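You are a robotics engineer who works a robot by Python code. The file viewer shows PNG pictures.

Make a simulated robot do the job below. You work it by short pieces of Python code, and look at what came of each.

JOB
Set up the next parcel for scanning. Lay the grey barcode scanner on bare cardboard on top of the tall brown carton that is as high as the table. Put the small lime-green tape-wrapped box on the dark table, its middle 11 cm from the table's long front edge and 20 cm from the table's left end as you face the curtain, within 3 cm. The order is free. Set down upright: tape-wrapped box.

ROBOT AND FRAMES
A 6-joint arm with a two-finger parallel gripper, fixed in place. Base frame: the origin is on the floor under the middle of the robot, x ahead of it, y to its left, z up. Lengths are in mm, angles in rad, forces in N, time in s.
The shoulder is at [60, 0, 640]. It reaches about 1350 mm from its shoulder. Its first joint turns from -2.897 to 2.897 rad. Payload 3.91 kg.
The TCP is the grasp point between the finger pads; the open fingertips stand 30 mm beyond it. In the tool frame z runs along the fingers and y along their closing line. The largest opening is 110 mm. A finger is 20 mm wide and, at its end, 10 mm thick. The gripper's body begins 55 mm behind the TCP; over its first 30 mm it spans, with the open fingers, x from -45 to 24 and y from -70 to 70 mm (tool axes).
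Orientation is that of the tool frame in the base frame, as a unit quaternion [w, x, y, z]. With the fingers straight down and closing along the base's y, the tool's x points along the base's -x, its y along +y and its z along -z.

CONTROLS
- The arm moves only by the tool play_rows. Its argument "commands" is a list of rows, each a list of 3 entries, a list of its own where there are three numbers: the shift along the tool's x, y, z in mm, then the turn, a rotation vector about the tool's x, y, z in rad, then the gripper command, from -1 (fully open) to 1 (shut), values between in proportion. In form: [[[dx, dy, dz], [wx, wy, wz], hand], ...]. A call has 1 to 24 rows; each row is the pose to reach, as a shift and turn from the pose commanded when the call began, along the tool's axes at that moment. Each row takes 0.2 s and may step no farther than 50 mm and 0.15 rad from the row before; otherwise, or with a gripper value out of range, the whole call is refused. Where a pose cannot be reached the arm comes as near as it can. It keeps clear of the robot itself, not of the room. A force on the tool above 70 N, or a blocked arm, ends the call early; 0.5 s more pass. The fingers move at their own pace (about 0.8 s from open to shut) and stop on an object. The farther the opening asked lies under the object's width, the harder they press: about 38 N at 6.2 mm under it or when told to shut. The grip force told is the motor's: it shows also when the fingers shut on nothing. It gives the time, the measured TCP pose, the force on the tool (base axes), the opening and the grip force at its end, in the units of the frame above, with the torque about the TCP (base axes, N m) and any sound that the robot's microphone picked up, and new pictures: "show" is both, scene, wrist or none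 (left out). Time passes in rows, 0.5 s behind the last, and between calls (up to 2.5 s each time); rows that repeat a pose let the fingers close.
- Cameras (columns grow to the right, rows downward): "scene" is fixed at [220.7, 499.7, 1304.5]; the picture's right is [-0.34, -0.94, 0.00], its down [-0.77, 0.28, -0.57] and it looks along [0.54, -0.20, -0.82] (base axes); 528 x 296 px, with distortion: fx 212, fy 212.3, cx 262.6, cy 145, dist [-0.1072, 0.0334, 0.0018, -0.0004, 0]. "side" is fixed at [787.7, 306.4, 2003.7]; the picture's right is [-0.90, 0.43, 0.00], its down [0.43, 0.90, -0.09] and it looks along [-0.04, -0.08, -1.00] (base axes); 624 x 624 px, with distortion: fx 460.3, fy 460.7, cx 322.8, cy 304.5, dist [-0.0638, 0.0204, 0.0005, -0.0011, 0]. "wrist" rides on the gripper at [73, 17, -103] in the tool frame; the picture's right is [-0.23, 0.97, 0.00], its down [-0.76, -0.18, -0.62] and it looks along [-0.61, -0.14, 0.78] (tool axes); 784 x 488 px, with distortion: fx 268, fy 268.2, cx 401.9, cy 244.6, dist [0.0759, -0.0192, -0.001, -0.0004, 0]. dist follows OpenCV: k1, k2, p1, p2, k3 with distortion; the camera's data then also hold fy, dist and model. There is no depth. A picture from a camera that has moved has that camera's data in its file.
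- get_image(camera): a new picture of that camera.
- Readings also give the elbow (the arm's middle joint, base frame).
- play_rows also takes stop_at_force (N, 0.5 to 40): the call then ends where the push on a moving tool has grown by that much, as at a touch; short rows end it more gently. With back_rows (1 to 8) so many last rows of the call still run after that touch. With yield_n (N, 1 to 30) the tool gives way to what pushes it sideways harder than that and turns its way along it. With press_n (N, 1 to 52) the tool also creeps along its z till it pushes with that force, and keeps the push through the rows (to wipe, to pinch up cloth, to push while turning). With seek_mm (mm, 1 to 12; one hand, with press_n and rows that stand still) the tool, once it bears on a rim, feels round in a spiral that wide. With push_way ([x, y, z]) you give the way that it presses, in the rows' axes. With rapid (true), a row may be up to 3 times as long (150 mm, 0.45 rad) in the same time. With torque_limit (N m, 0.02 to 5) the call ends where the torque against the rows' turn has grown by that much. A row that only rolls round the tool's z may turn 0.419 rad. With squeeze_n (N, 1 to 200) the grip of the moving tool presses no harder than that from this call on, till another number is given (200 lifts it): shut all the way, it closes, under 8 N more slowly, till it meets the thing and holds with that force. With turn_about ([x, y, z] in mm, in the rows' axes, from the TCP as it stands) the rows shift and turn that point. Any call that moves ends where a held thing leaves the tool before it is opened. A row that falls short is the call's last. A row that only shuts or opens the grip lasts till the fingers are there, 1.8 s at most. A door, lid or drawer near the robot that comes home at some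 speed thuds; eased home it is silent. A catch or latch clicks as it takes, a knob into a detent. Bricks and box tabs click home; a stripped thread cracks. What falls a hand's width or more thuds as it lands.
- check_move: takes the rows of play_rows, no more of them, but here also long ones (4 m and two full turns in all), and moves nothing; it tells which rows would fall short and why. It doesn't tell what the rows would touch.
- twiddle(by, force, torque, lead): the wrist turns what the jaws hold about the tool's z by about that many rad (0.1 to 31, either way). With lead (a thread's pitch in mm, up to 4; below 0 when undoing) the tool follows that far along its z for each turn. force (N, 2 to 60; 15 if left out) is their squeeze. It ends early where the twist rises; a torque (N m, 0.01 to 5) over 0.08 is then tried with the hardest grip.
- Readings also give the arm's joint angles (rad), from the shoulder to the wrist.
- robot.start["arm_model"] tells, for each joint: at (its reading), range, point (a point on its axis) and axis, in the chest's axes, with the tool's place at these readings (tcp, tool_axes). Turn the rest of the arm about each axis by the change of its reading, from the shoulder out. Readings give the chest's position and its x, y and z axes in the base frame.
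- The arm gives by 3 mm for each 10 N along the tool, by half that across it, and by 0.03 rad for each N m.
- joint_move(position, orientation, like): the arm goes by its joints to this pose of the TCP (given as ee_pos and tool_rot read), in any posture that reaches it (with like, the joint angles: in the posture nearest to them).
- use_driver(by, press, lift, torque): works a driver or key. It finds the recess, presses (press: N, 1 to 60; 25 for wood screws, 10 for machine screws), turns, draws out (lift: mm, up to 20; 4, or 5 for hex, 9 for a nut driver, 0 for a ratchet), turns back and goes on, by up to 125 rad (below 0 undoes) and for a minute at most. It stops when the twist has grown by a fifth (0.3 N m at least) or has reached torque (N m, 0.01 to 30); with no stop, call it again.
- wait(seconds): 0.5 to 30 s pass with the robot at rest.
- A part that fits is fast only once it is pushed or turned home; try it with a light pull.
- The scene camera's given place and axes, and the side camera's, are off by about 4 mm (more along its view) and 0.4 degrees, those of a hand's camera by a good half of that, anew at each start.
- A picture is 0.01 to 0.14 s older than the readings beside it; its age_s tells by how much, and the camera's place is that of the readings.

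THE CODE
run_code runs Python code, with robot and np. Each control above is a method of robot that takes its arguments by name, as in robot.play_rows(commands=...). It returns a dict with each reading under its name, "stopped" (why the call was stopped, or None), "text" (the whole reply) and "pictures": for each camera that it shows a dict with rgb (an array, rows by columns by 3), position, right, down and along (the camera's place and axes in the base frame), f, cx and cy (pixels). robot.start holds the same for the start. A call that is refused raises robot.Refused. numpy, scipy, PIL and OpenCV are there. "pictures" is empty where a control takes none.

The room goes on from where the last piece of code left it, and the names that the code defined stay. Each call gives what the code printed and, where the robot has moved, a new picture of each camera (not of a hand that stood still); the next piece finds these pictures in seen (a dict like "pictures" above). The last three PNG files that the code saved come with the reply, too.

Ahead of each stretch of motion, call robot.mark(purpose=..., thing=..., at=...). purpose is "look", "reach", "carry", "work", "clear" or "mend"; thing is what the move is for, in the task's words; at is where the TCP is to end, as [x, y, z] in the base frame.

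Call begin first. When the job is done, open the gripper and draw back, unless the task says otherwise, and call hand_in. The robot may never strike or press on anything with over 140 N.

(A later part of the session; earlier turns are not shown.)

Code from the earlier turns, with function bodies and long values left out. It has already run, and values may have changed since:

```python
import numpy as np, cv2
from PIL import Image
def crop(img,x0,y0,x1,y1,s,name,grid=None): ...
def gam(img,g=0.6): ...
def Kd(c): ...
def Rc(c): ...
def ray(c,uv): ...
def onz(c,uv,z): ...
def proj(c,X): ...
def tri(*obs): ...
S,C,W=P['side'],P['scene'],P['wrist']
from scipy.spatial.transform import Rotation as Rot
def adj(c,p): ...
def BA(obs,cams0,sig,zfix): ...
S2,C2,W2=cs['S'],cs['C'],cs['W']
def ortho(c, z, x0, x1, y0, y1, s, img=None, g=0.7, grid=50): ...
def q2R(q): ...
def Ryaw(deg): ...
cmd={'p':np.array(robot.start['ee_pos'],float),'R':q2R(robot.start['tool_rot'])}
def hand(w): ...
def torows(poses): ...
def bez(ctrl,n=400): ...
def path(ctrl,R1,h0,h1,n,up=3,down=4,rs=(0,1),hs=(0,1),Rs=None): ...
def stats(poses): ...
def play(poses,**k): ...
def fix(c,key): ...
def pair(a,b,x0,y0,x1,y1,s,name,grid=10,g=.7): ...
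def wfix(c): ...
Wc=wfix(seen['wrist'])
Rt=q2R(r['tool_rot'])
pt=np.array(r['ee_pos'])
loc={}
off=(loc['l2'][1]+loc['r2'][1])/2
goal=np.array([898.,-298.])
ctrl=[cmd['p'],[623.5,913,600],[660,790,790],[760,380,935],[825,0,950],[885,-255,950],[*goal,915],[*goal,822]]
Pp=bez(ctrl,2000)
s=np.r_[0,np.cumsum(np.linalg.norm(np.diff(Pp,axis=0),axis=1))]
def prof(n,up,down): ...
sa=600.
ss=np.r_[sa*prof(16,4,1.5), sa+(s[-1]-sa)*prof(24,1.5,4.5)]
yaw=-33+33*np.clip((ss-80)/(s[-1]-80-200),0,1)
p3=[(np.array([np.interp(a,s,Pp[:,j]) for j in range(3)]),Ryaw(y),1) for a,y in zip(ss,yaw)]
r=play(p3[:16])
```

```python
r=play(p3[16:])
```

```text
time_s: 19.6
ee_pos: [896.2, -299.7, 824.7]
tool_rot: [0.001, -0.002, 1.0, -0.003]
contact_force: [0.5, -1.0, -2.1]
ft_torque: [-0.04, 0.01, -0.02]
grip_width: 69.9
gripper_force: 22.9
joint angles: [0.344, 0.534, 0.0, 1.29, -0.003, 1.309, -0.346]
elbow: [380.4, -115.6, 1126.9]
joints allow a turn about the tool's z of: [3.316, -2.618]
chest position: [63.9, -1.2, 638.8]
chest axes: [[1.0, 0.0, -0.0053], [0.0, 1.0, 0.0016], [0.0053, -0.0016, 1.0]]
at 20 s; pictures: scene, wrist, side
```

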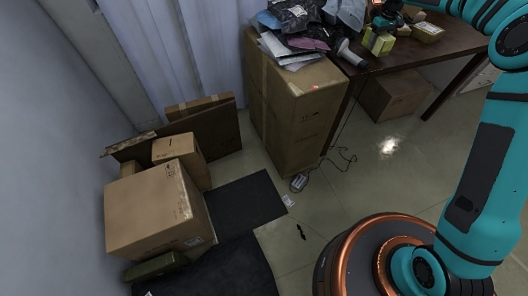

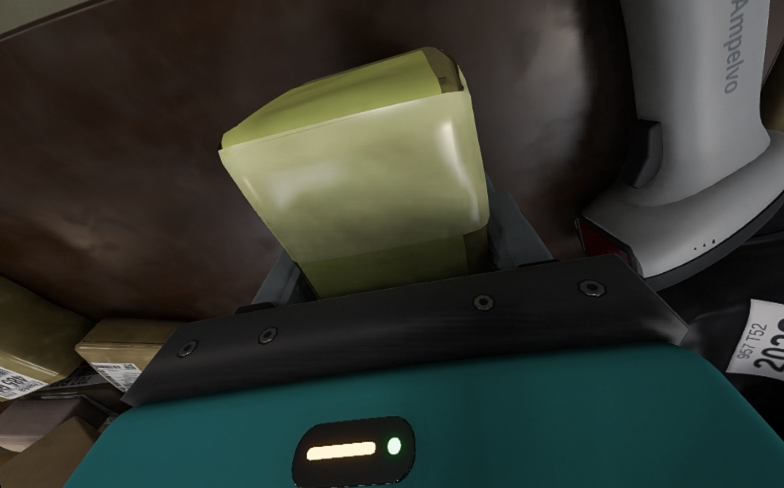

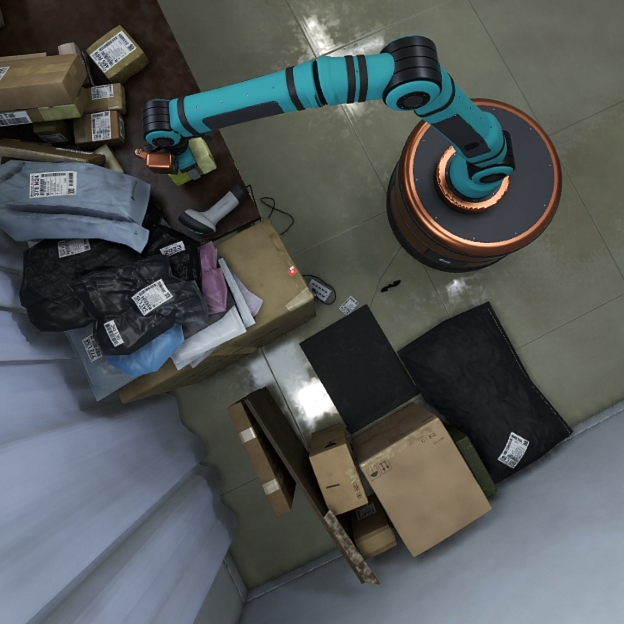

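```python
Wd=wfix(seen['wrist'])
print('table edge in wrist',onz(Wd,(2,40),750),onz(Wd,(115,2),750))
pd=[(np.array([899.,-297.5,z]),Ryaw(0),1) for z in [817,812,808,805,802,799,796,793]]
r=play(pd,stop_at_force=4)
```

```text
table edge in wrist [ 789.51971535 -481.81718187  750.        ] [ 790.29114727 -413.76157498  750.        ]
time_s: 21.9
ee_pos: [897.1, -299.2, 799.4]
tool_rot: [0.0, -0.002, 1.0, -0.002]
contact_force: [-0.2, 0.0, 0.5]
ft_torque: [0.0, 0.05, 0.01]
grip_width: 69.9
gripper_force: 22.7
joint angles: [0.342, 0.545, 0.0, 1.318, -0.005, 1.274, -0.344]
elbow: [385.6, -115.2, 1121.5]
joints allow a turn about the tool's z of: [3.316, -2.618]
chest position: [63.8, -1.2, 638.8]
chest axes: [[1.0, 0.0, -0.0052], [0.0001, 1.0, 0.0016], [0.0052, -0.0016, 1.0]]
stopped in row 8: the force on the tool changed by as much as was asked; the commanded pose now lies on the row's line, as far along as the tool got
at 22 s; pictures: scene, wrist, side
```

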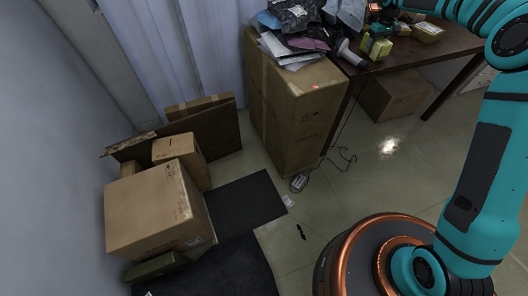

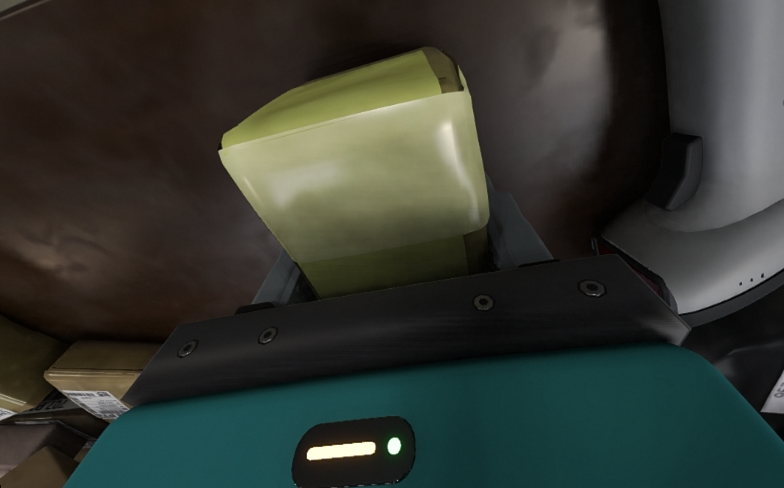

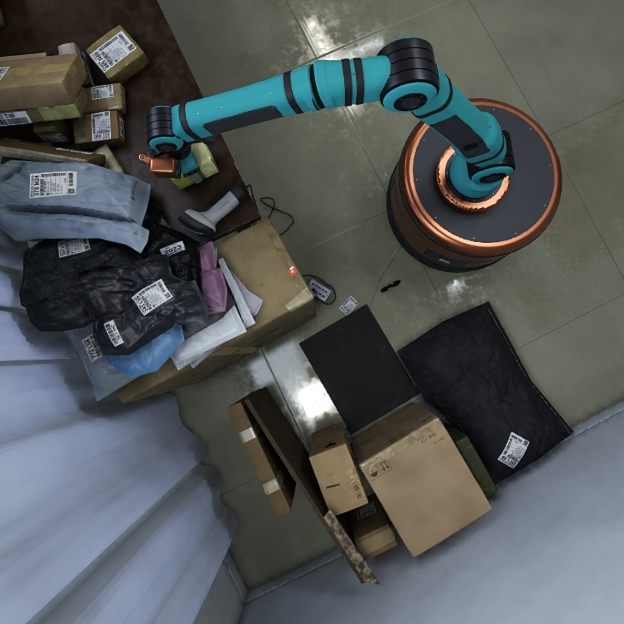

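```python
We=wfix(seen['wrist']); Se=fix(seen['side'],'S'); Ce=fix(seen['scene'],'C')
crop(gam(Wd['rgb'],.55),560,0,784,340,3,'a.png',10)
crop(gam(We['rgb'],.55),560,0,784,340,3,'b.png',10)
crop(gam(Se['rgb'],.7),170,172,260,245,12,'c.png',5)
```

```text
at 22 s; pictures: a.png, b.png, c.png
```

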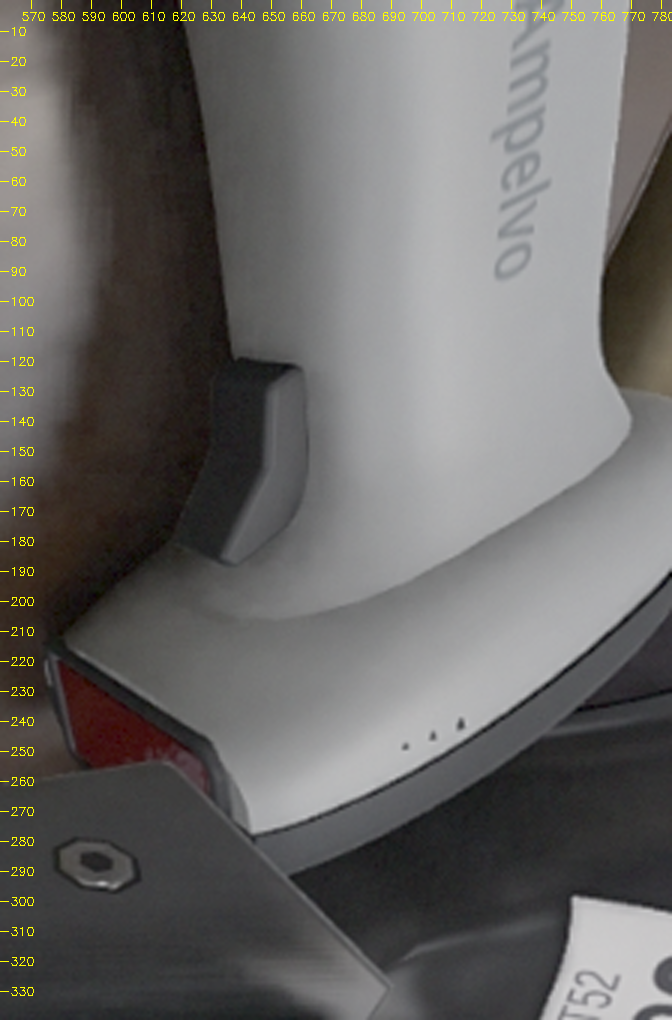

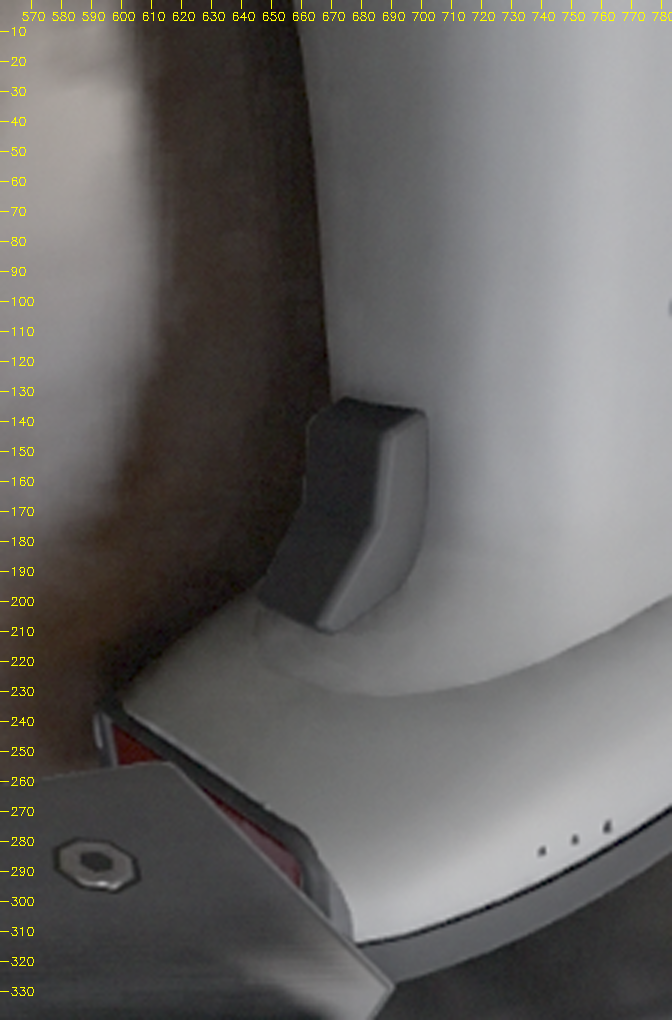

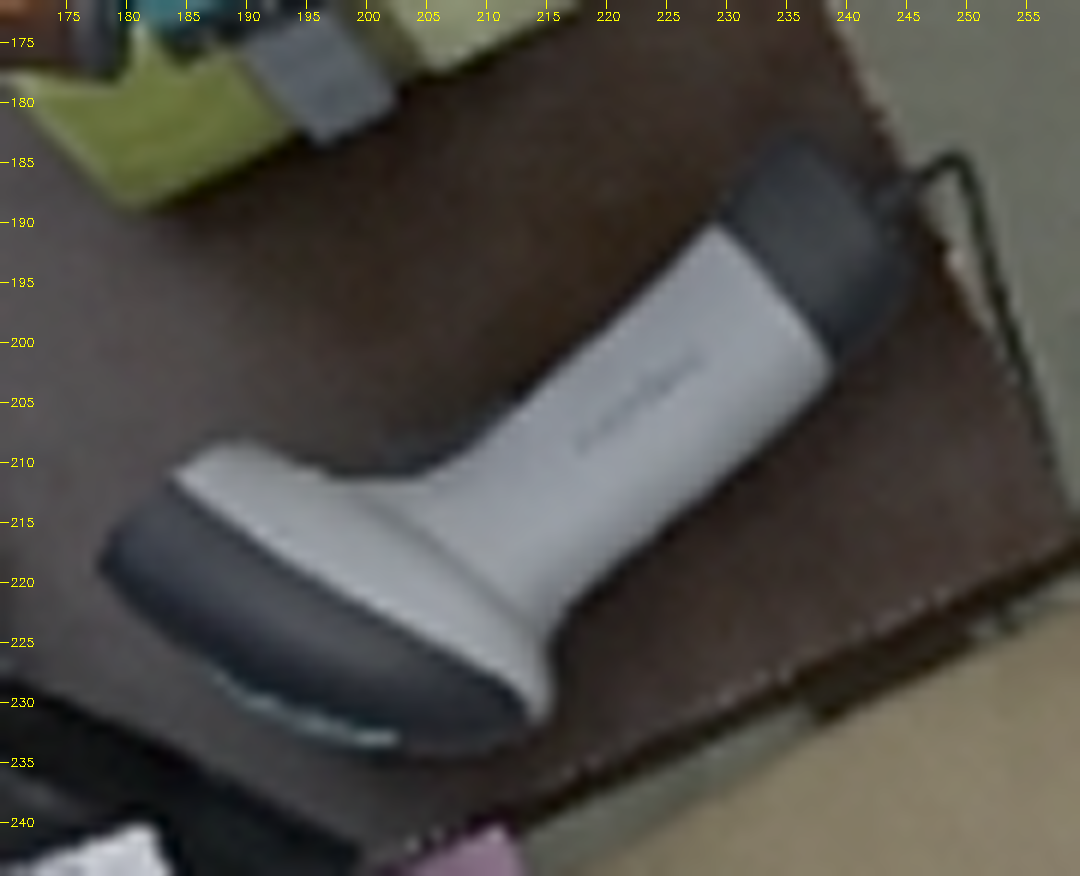

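```python
for k,(a,b) in {'trig top base':((659,121.5),(700.5,136.5)),'trig top out':((650,128),(688,145)),'trig low base':((639,118.5),(674,132)),'trig end':((635,187),(667,209.5)),'dot':((704,245),(751.3,279.5)),'win low':((577,214),(594,233)),'win top':((643,278),(677,314))}.items():
    print(k,*tri((Wd,a),(We,b)))
print('text o',tri((Wd,(731,93)),(Se,(217.3,209.2))))
print('text A',tri((Wd,(738,5)),(Se,(226,202.5))))
out_px=[(235,183),(229.5,189.5),(221,198),(212.5,204.5),(206,207.5),(198,211),(189,208),(183.5,211),(177.5,218.5),(182,225),(190,230.5),(200,234),(208,234.3),(215,231),(216,223.5),(226,214.5),(239,202),(245,194),(241,187.5)]
out=np.array([onz(Se,p,778) for p in out_px]); print(out.round())
Image.fromarray(ortho(Se,778,760,1020,-300,-60,4,grid=20)).save('a.png')
```

```text
trig top base [ 893.6 -165.8  776.5] [array([ 0. , -0.1]), array([-0.1,  0.1])]
trig top out [ 896.3 -169.   776.3] [array([-0.5,  0.5]), array([ 0.6, -0.6])]
trig low base [ 894.6 -167.6  765.1] [array([ 0., -0.]), array([-0.,  0.])]
trig end [ 929.5 -167.1  777.8] [array([-0.,  0.]), array([ 0.1, -0. ])]
dot [ 953.5 -146.8  808.4] [array([ 0.1, -0.1]), array([-0.1,  0.1])]
win low [ 970.1 -174.4  741.7] [array([ 0.1, -0.1]), array([-0.1,  0.1])]
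win top [ 972.7 -170.5  809.8] [array([ 0., -0.]), array([-0.1,  0. ])]
text o (array([ 882.4, -152.9,  791.5]), [array([-1.6,  2.9]), array([ 0.4, -0.1])])
text A (array([ 852.5, -161. ,  787.9]), [array([-3. ,  7.5]), array([ 0.8, -0.2])])
[[ 810. -205.  778.]
 [ 831. -195.  778.]
 [ 862. -183.  778.]
 [ 891. -176.  778.]
 [ 911. -176.  778.]
 [ 935. -177.  778.]
 [ 953. -196.  778.]
 [ 971. -195.  778.]
 [ 994. -183.  778.]
 [ 990. -161.  778.]
 [ 977. -137.  778.]
 [ 956. -116.  778.]
 [ 936. -105.  778.]
 [ 915. -105.  778.]
 [ 904. -123.  778.]
 [ 869. -134.  778.]
 [ 822. -151.  778.]
 [ 798. -164.  778.]
 [ 800. -186.  778.]]
at 22 s; pictures: a.png
```

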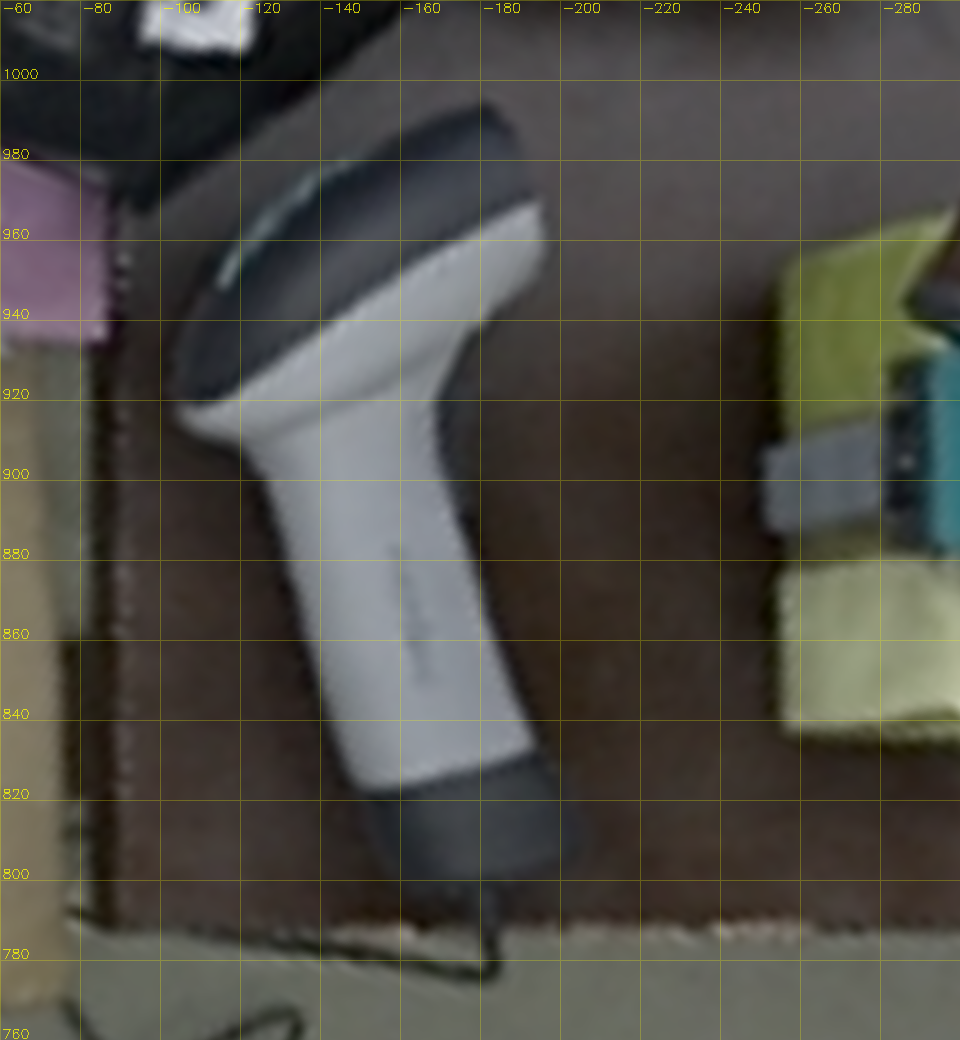

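```python
robot.mark(purpose="clear",thing="small lime-green tape-wrapped box",at=[897,-299,885])
r=play([(cmd['p'],cmd['R'],hand(92))])
gp=np.array([871.,-159.]); gyaw=17.5
p0=cmd['p'].copy()
p4=path([p0,[p0[0],p0[1],860],[p0[0],p0[1],905],[884,-230,912],[*gp,900],[*gp,850]],Ryaw(gyaw),hand(92),hand(84),11,up=3,down=3,rs=(.35,.85),hs=(.45,.8))
stats(p4); print(np.array([p for p,_,_ in p4]).round())
if r['grip_width']>85:
    robot.mark(purpose="reach",thing="grey barcode scanner",at=[871,-159,787])
    r=play(p4)
```

```text
time_s: 22.5
ee_pos: [897.0, -299.6, 799.7]
tool_rot: [0.0, -0.002, 1.0, -0.002]
contact_force: [-0.4, 0.3, 0.8]
mean force: [0.01, 0.23, -0.35]
ft_torque: [0.0, -0.01, -0.03]
grip_width: 91.8
gripper_force: 0.0
joint angles: [0.342, 0.545, 0.0, 1.316, -0.003, 1.276, -0.346]
elbow: [385.9, -118.1, 1122.9]
joints allow a turn about the tool's z of: [3.316, -2.618]
chest position: [63.8, -1.2, 638.8]
chest axes: [[1.0, 0.0, -0.0052], [0.0, 1.0, 0.0015], [0.0052, -0.0015, 1.0]]
n 11 max step 33.2 max turn 0.075
[[ 897. -299.  805.]
 [ 897. -299.  822.]
 [ 897. -299.  849.]
 [ 896. -295.  882.]
 [ 892. -272.  904.]
 [ 886. -240.  908.]
 [ 880. -207.  906.]
 [ 874. -177.  895.]
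 [ 872. -162.  872.]
 [ 871. -159.  856.]
 [ 871. -159.  850.]]
time_s: 25.4
ee_pos: [870.9, -156.5, 851.9]
tool_rot: [0.0, -0.148, 0.989, 0.001]
contact_force: [-0.1, 0.2, 0.5]
ft_torque: [0.0, 0.0, 0.01]
grip_width: 84.3
gripper_force: 0.1
joint angles: [0.194, 0.417, 0.0, 1.424, 0.002, 1.293, -0.49]
elbow: [335.5, -53.3, 1163.5]
joints allow a turn about the tool's z of: [3.491, -2.443]
chest position: [63.6, -0.7, 638.8]
chest axes: [[1.0, 0.0001, -0.0049], [-0.0001, 1.0, 0.0008], [0.0049, -0.0008, 1.0]]
at 25 s; pictures: scene, wrist, side
```

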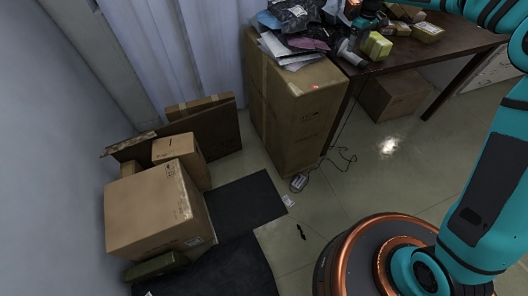

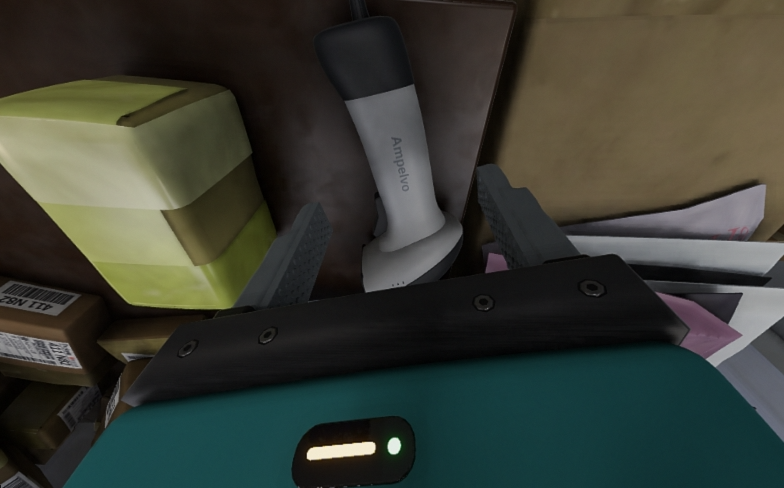

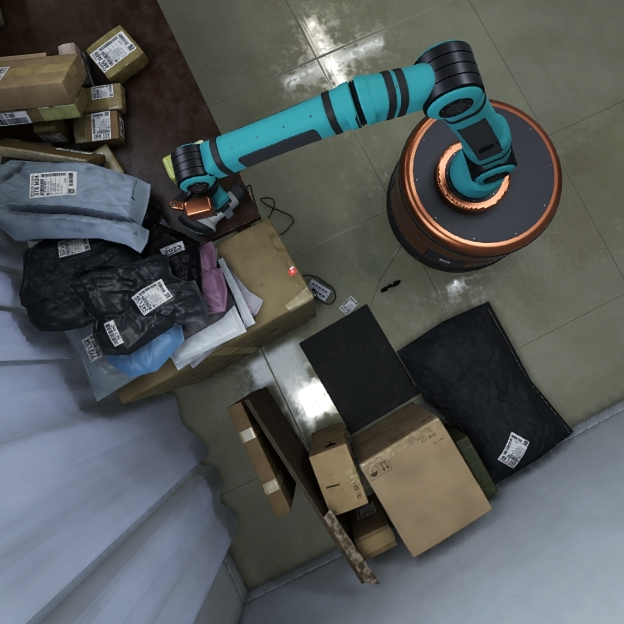

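```python
Wf=wfix(seen['wrist'])
print('text o',tri((Wd,(731,93)),(Wf,(405.5,191.5))))
print('dot',tri((Wd,(704,245)),(We,(751.3,279.5)),(Wf,(398,284))))
print('trig',tri((Wd,(650,128)),(We,(688,145)),(Wf,(376.5,196))))
print('table corner',onz(Wf,(514,2),750),'lilac',onz(Wf,(765,184),754))
def draw(o,x1,y1,s,poly,col=(255,0,0)):
    q=np.array([[(y1-p[1])*s,(x1-p[0])*s] for p in poly]); cv2.polylines(o,[q.round().astype(np.int32)],True,col,1)
o=ortho(Wf,773,760,1020,-300,-60,4,grid=20,g=.55)
Rg=Ryaw(gyaw)
for sg in (-1,1):
    draw(o,1020,-60,4,[np.r_[gp,0]+Rg@np.array([a,sg*b,0]) for a,b in [(-10,42),(10,42),(10,52),(-10,52)]])
draw(o,1020,-60,4,[np.r_[gp,0]+Rg@np.array([a,0,0]) for a in (-60,70)])
Image.fromarray(o).save('a.png')
Image.fromarray(ortho(Wf,750,720,1060,-300,220,2.6,grid=20)).save('b.png')
crop(gam(Wf['rgb'],.55),300,0,520,310,4,'c.png',10)
```

```text
text o (array([ 881. , -154.1,  793.1]), [array([0.1, 0.8]), array([-0. , -0.5])])
dot (array([ 946.2, -154.9,  814.9]), [array([-1.1, -0.2]), array([1.6, 2.2]), array([ 0.3, -1.1])])
trig (array([ 892.8, -174. ,  782.1]), [array([-1.3, -0.5]), array([ 1.5, -1. ]), array([0.1, 1. ])])
table corner [ 786.79864131 -100.97402996  750.        ] lilac [880.69892405 122.79538834 754.        ]
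at 25 s; pictures: a.png, b.png, c.png
```

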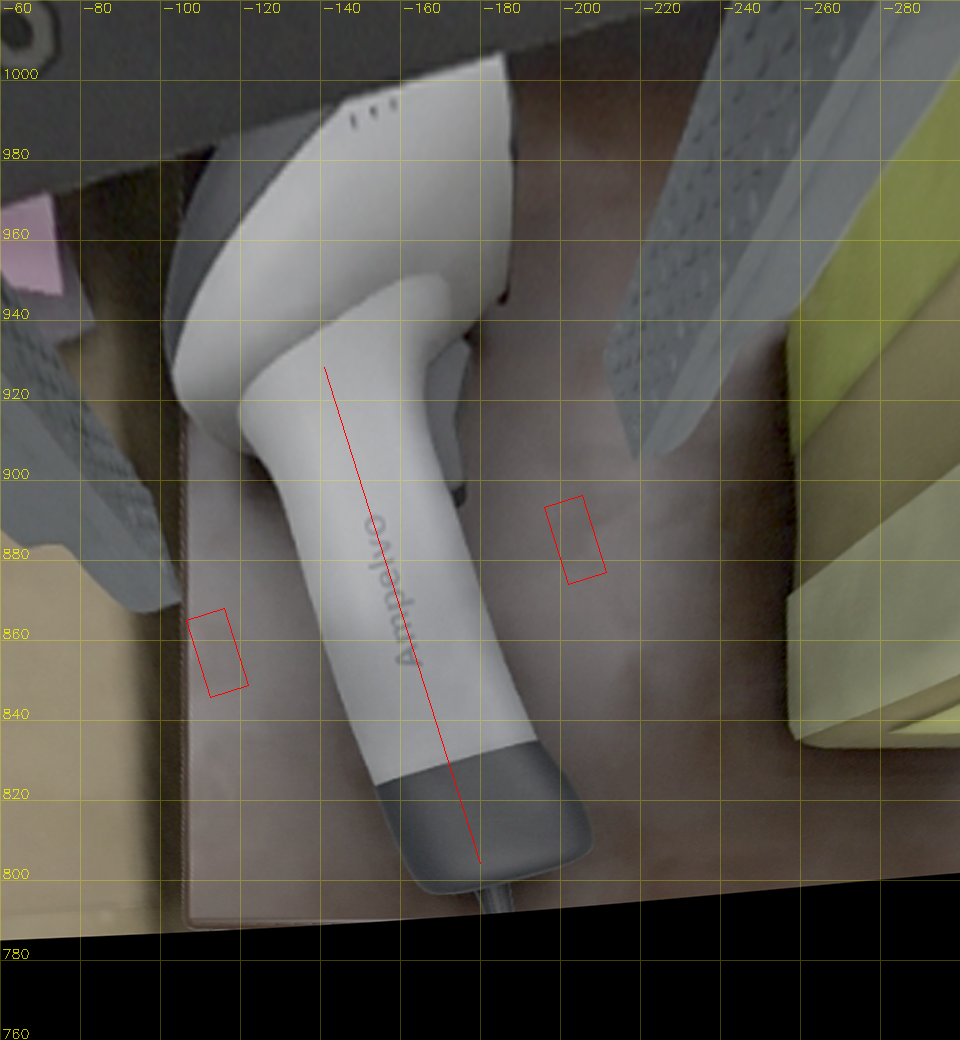

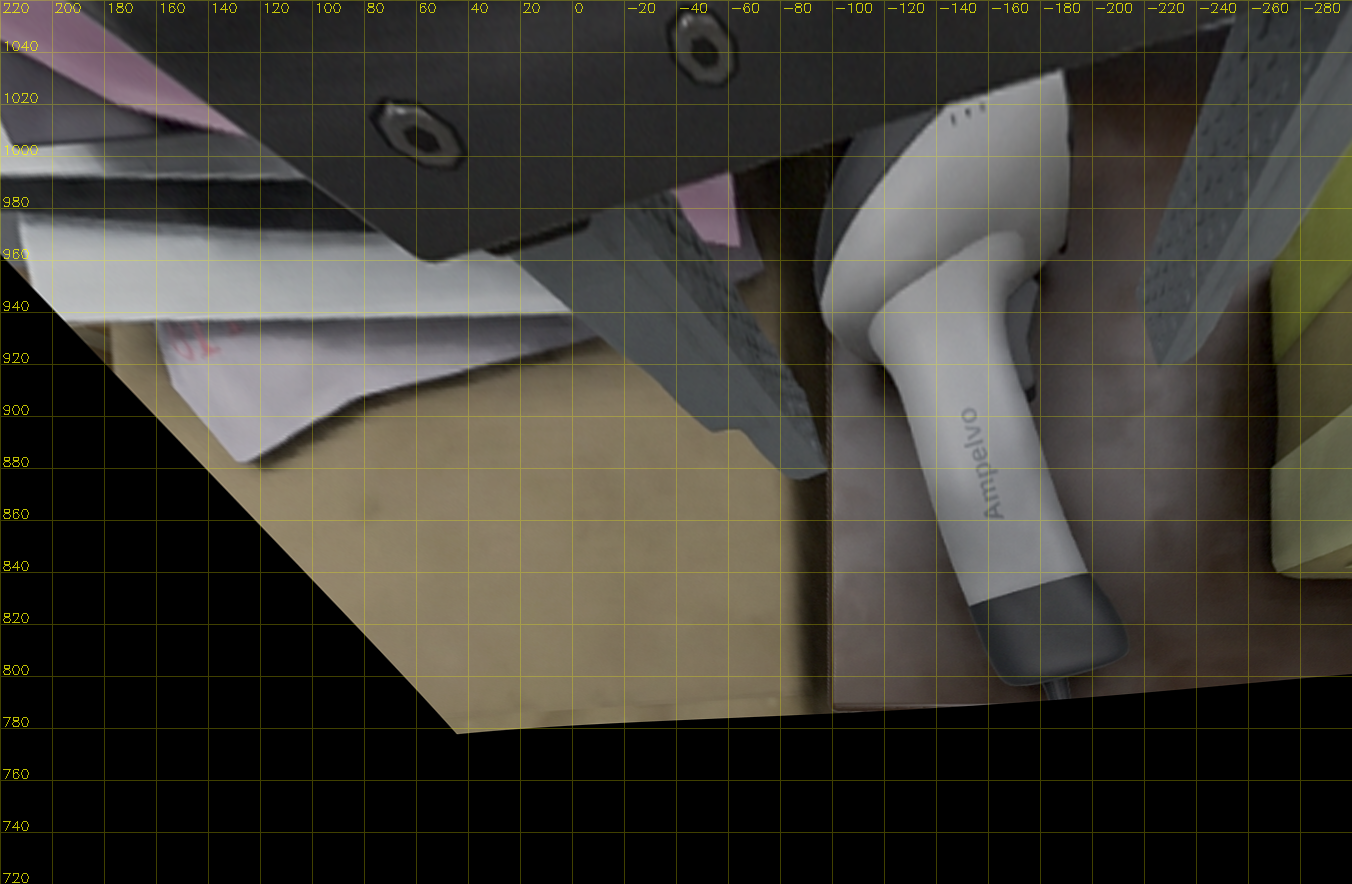

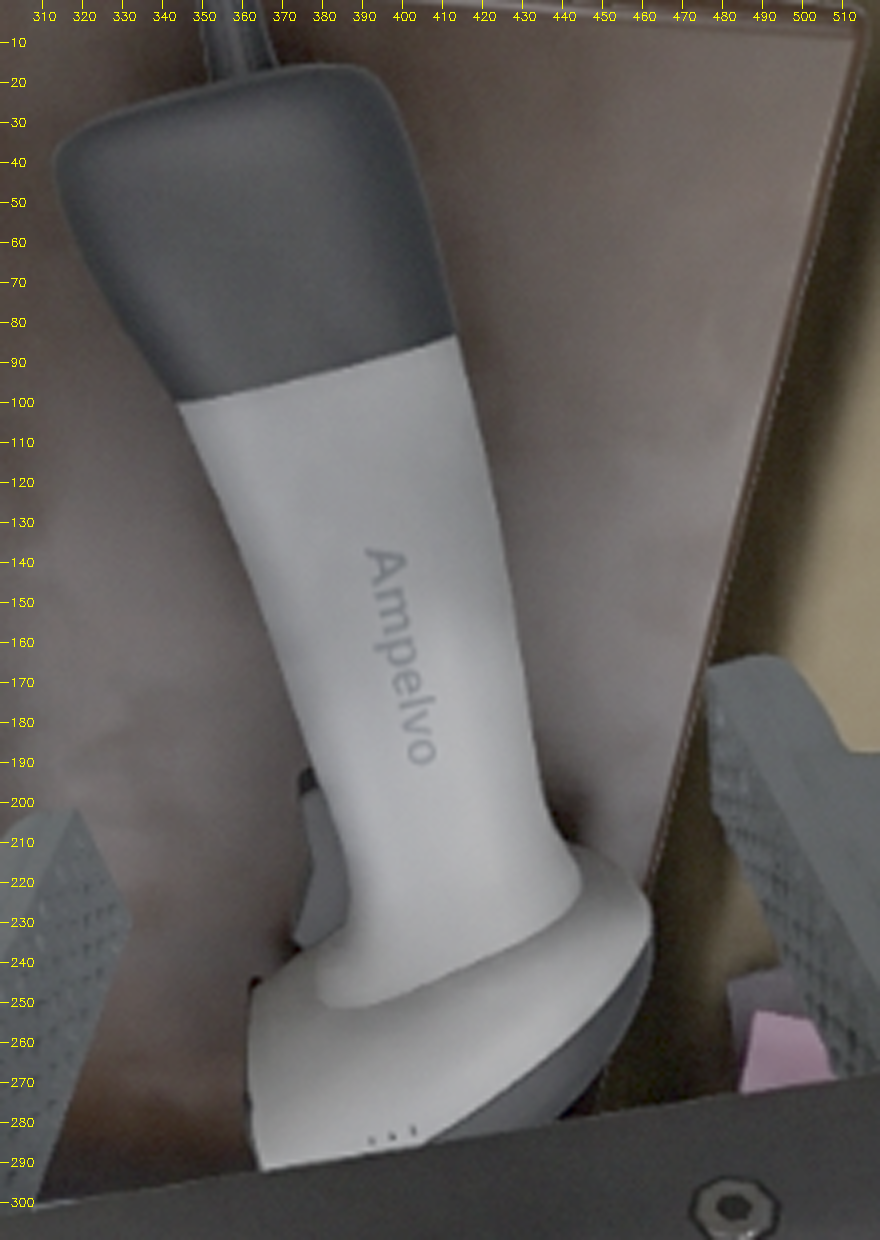

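```python
gp=np.array([869.,-159.6])
sout=np.array([[808,-207],[835,-194],[862,-183],[893,-176],[930,-177],[950,-190],[971,-190],[994,-184],[990,-161],[977,-137],[956,-116],[936,-105],[915,-105],[904,-125],[869,-137],[824,-153],[797,-165],[800,-186]],float)
bare=np.array([[771,-84],[753,172],[920,177],[918,148],[880,121],[905,80],[928,0],[932,-77]],np.float32)
def place(c,a):
    R=Rot.from_euler('z',a,degrees=True).as_matrix()[:2,:2]; return (sout-gp)@R.T+c
def dens(q): return np.vstack([q,(q+np.roll(q,1,0))/2])
def marg(c,a): return min(cv2.pointPolygonTest(bare,(float(p[0]),float(p[1])),True) for p in dens(place(c,a)))
for a in list(range(30,111,10))+list(range(-130,-59,10)):
    b=max((marg(np.array([x,y]),a),x,y) for x in range(790,900,3) for y in range(-30,120,3)); print(a,np.round(b,1))
p5=path([cmd['p'],[869,-162,825],[869,-162,785]],Ryaw(gyaw),hand(84),hand(70),6,up=1.5,down=3)
stats(p5)
r=play(p5,show='wrist')
if not r['stopped'] and abs(r['contact_force'][2])<4:
    r=play([(cmd['p'],cmd['R'],1)],squeeze_n=35)
```

```text
30 [-12.2 808.  105. ]
40 [ -7. 808.  90.]
50 [ -0.9 805.   78. ]
60 [  6.6 805.   63. ]
70 [ 12.4 808.   48. ]
80 [ 14.5 820.   39. ]
90 [ 17.7 835.    9. ]
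100 [ 21. 847.  12.]
110 [ 14.2 850.    9. ]
-130 [ -2.5 862.   99. ]
-120 [  4.7 859.   30. ]
-110 [ 13.6 847.   72. ]
-100 [ 26.2 841.   69. ]
-90 [ 29.3 835.   72. ]
-80 [ 20.9 835.   69. ]
-70 [ 12. 835.  66.]
-60 [  4.4 835.   57. ]
n 6 max step 17.0 max turn 0.0
time_s: 27.2
ee_pos: [870.8, -162.0, 785.6]
tool_rot: [-0.001, -0.153, 0.988, 0.001]
contact_force: [-0.6, -0.1, 0.0]
ft_torque: [0.01, -0.01, 0.0]
grip_width: 69.3
gripper_force: 0.1
joint angles: [0.197, 0.445, 0.0, 1.504, 0.003, 1.19, -0.503]
elbow: [351.8, -59.6, 1158.0]
joints allow a turn about the tool's z of: [3.491, -2.443]
chest position: [63.7, -0.7, 638.8]
chest axes: [[1.0, 0.0, -0.005], [0.0, 1.0, 0.0008], [0.005, -0.0008, 1.0]]
time_s: 28.0
ee_pos: [870.5, -162.2, 785.5]
tool_rot: [0.0, -0.153, 0.988, 0.0]
contact_force: [-0.8, 0.2, 0.6]
mean force: [-0.12, 0.49, -0.03]
ft_torque: [0.0, 0.1, 0.0]
grip_width: 40.2
gripper_force: 37.8
joint angles: [0.197, 0.443, 0.0, 1.508, 0.002, 1.187, -0.503]
elbow: [349.3, -57.2, 1156.6]
joints allow a turn about the tool's z of: [3.491, -2.443]
chest position: [63.7, -0.7, 638.8]
chest axes: [[1.0, 0.0, -0.005], [0.0, 1.0, 0.0008], [0.005, -0.0008, 1.0]]
at 28 s; pictures: scene, wrist, side
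```

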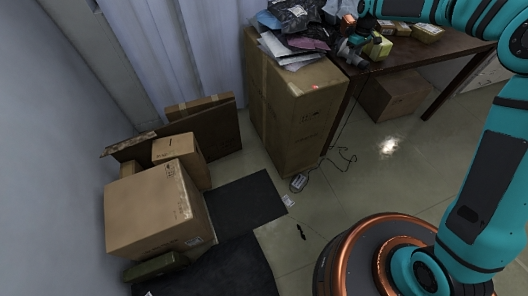

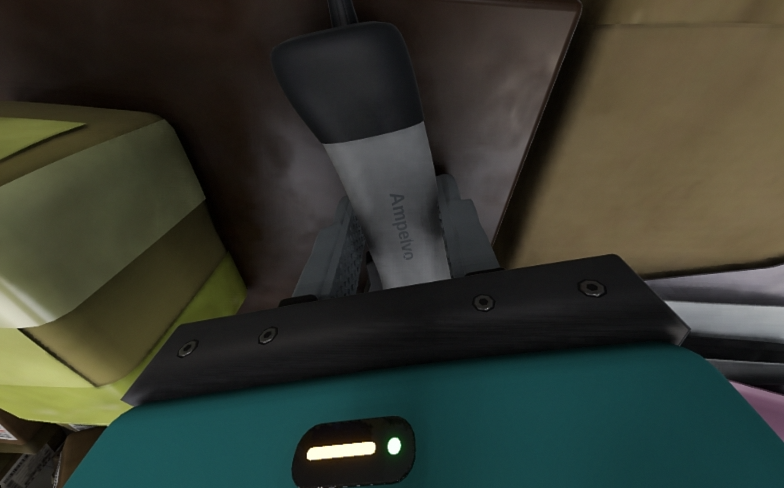

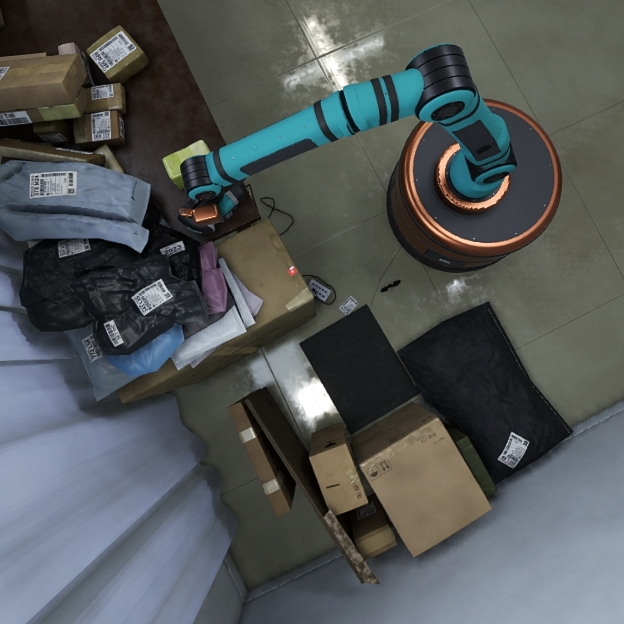

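```python
gp=np.array([870.5,-159.8])
for a in (85,90,95,100):
    b=max((marg(np.array([x,y]),a),x,y) for x in range(820,860) for y in range(-5,45)); print(a,np.round(b,1))
for k,(a,b) in {'pink L':((224.5,310.5),(288,44)),'pink R':((211.5,240.5),(330.7,49.5)),'label':((181.5,240.5),(328,36)),'grey bag':((207.5,323),(282,33))}.items(): print(k,*tri((S2,a),(C2,b)))
tp=np.array([841.,12.]); da=94
p0=cmd['p'].copy()
p6=path([p0,[869,-162,835],[850,-150,872],[825,-70,878],[838,6,865],[*tp,835],[*tp,800]],Ryaw(gyaw+da),1,1,20,up=3,down=5,rs=(.14,.84))
stats(p6)
o=ortho(S2,765,720,1060,-340,220,2.4,grid=20)
for i,(p,R,_) in enumerate(p6):
    a=np.degrees(Rot.from_matrix(R@Ryaw(gyaw).T).as_rotvec()[2]); q=place(p[:2],a)
    print(p.round(),round(a),q[:,0].max().round(),q[:,1].min().round())
    if i%2: draw(o,1060,220,2.4,q,(255,0,0) if i==len(p6)-1 else (0,200,255))
Image.fromarray(o).save('a.png')
print(robot.check_move(commands=torows(p6))['text'])
```

```text
85 [ 16.3 826.   38. ]
90 [ 18. 834.  11.]
95 [ 19.7 840.   12. ]
100 [ 21.1 847.   13. ]
pink L [974.3 113.1 828.3] [array([0. , 0.4]), array([ 0.2, -0. ])]
pink R [933.4 -80.7 791.4] [array([-0. ,  0.2]), array([ 0.1, -0. ])]
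label [1003.6 -105.6  815.6] [array([-0.1,  1.2]), array([ 0.7, -0. ])]
grey bag [1020.6  125.4  855.9] [array([-0. , -0.5]), array([-0.3,  0. ])]
n 20 max step 18.5 max turn 0.146
[ 869. -162.  788.] 0 992.0 -209.0
[ 869. -162.  797.] 0 992.0 -209.0
[ 868. -161.  813.] 0 991.0 -208.0
[ 865. -159.  831.] 2 990.0 -208.0
[ 860. -154.  848.] 11 986.0 -212.0
[ 853. -144.  861.] 19 977.0 -208.0
[ 845. -129.  869.] 27 966.0 -199.0
[ 839. -112.  873.] 36 954.0 -187.0
[835. -94. 875.] 44 940.0 -171.0
[832. -76. 875.] 53 926.0 -154.0
[831. -57. 874.] 61 912.0 -135.0
[832. -39. 872.] 69 898.0 -114.0
[834. -21. 867.] 78 885.0 -96.0
[837.  -5. 859.] 86 879.0 -79.0
[839.   7. 846.] 94 891.0 -66.0
[840.  11. 829.] 94 892.0 -62.0
[841.  12. 817.] 94 892.0 -61.0
[841.  12. 807.] 94 892.0 -61.0
[841.  12. 802.] 94 892.0 -61.0
[841.  12. 800.] 94 892.0 -61.0
every row is in reach
at 28 s; pictures: scene, wrist, side, a.png
```

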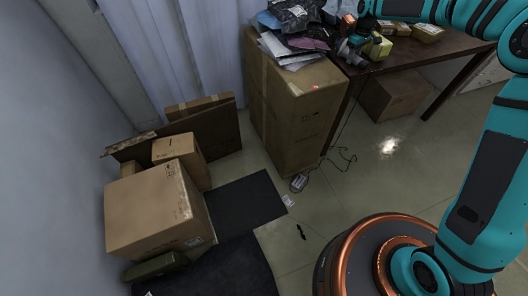

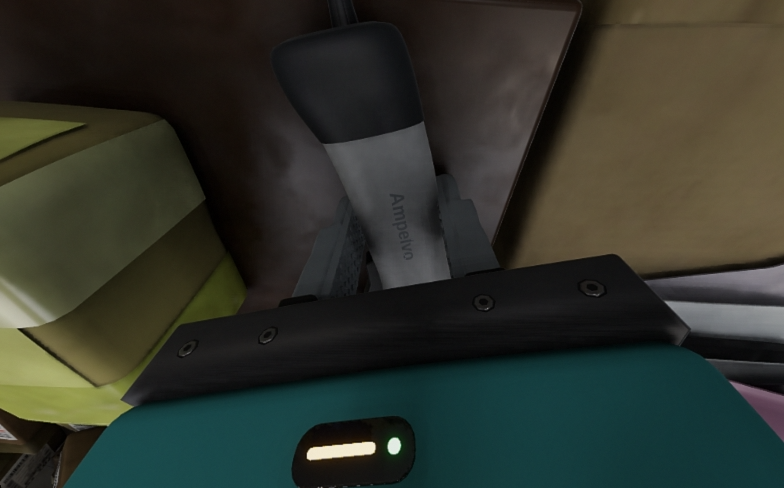

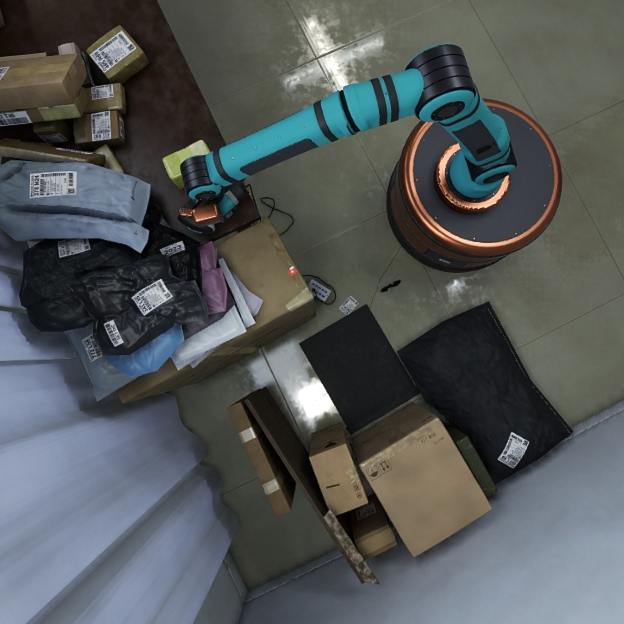

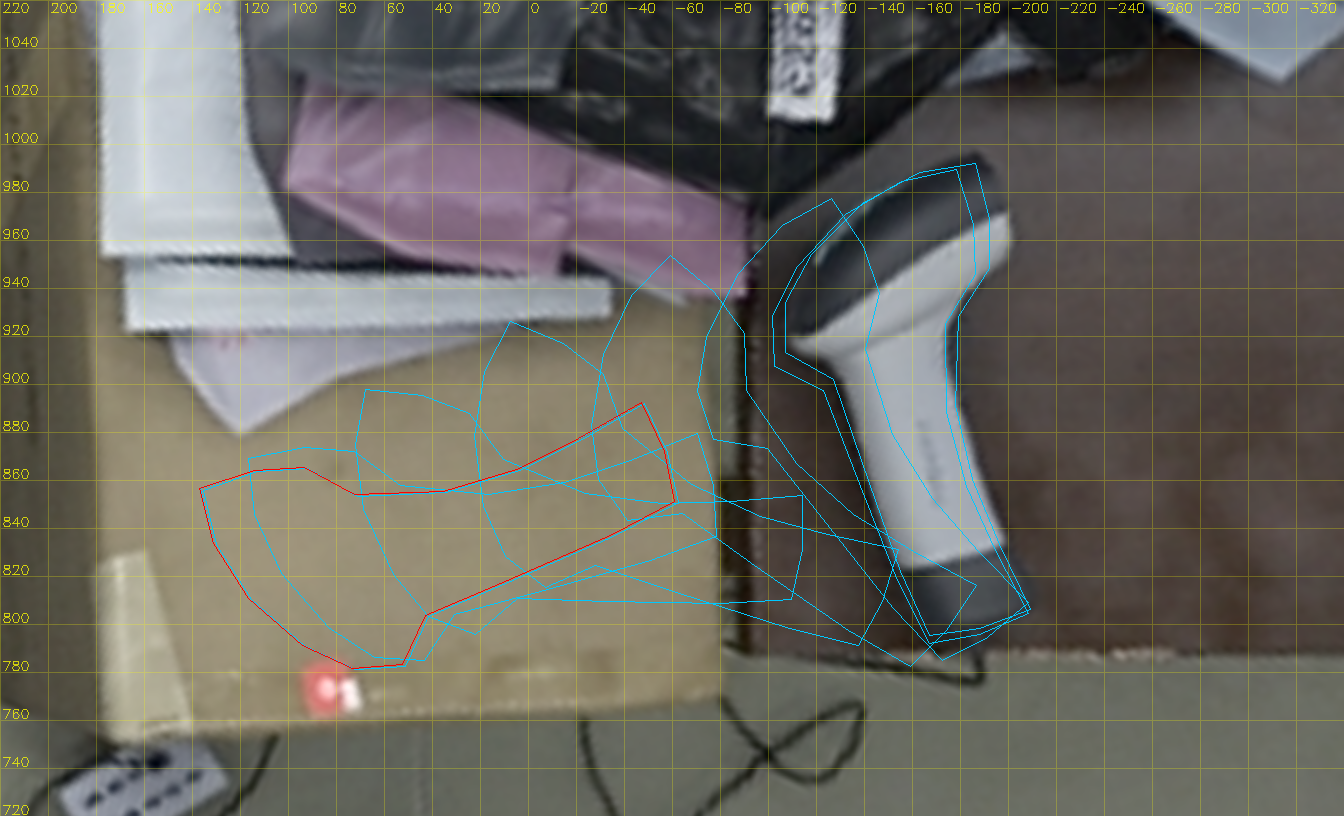

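```python
tp=np.array([839.5,14.])
p6=path([cmd['p'],[869,-162,835],[850,-150,872],[825,-70,878],[837,8,865],[*tp,835],[*tp,802]],Ryaw(gyaw+da),1,1,20,up=3,down=5,rs=(.13,.85))
stats(p6)
robot.mark(purpose="carry",thing="grey barcode scanner",at=[840,14,785])
r=play(p6)
```

```text
n 20 max step 18.4 max turn 0.142
time_s: 32.9
ee_pos: [841.9, 13.6, 802.7]
tool_rot: [-0.001, 0.824, -0.567, -0.002]
contact_force: [-0.2, -0.2, -1.6]
ft_torque: [-0.1, 0.04, -0.01]
grip_width: 40.2
gripper_force: 38.1
joint angles: [-0.017, 0.361, 0.0, 1.6, 0.005, 1.176, -1.925]
elbow: [313.6, 5.5, 1175.9]
joints allow a turn about the tool's z of: [4.887, -1.047]
chest position: [63.8, 0.4, 639.5]
chest axes: [[1.0, 0.0, -0.0048], [0.0, 1.0, -0.0001], [0.0048, 0.0001, 1.0]]
at 33 s; pictures: scene, wrist, side
```

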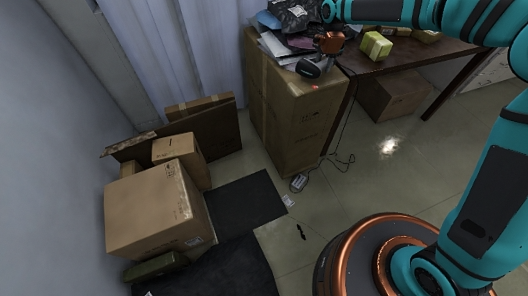

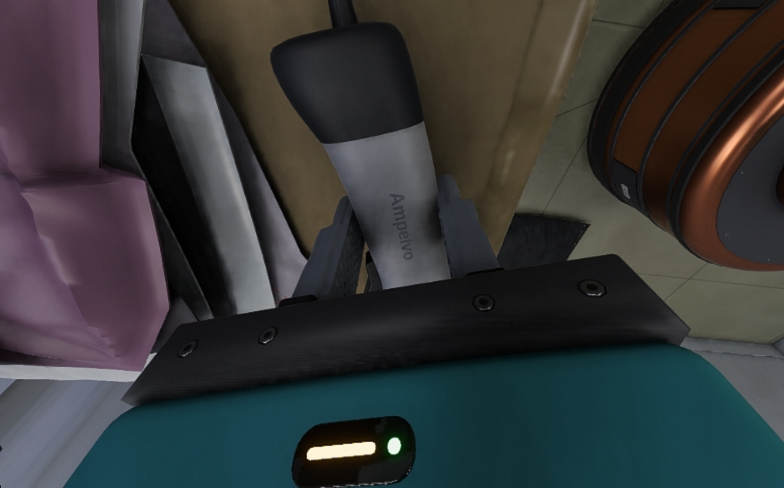

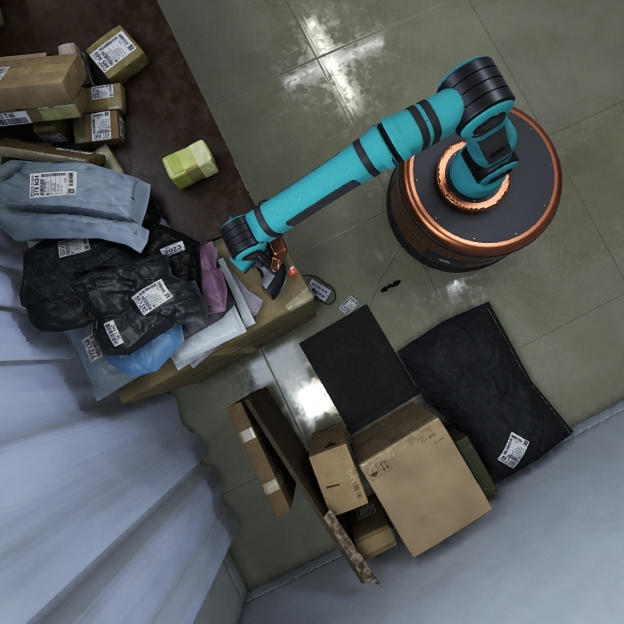

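```python
Sg=fix(seen['side'],'S'); Cg=fix(seen['scene'],'C')
o=ortho(Sg,795,720,1000,-160,220,3.2,grid=20); draw(o,1000,220,3.2,bare); Image.fromarray(o).save('a.png')
pair(C['rgb'],Cg['rgb'],270,30,390,200,6,'b.png',10)
```

```text
at 33 s; pictures: a.png, b.png
```

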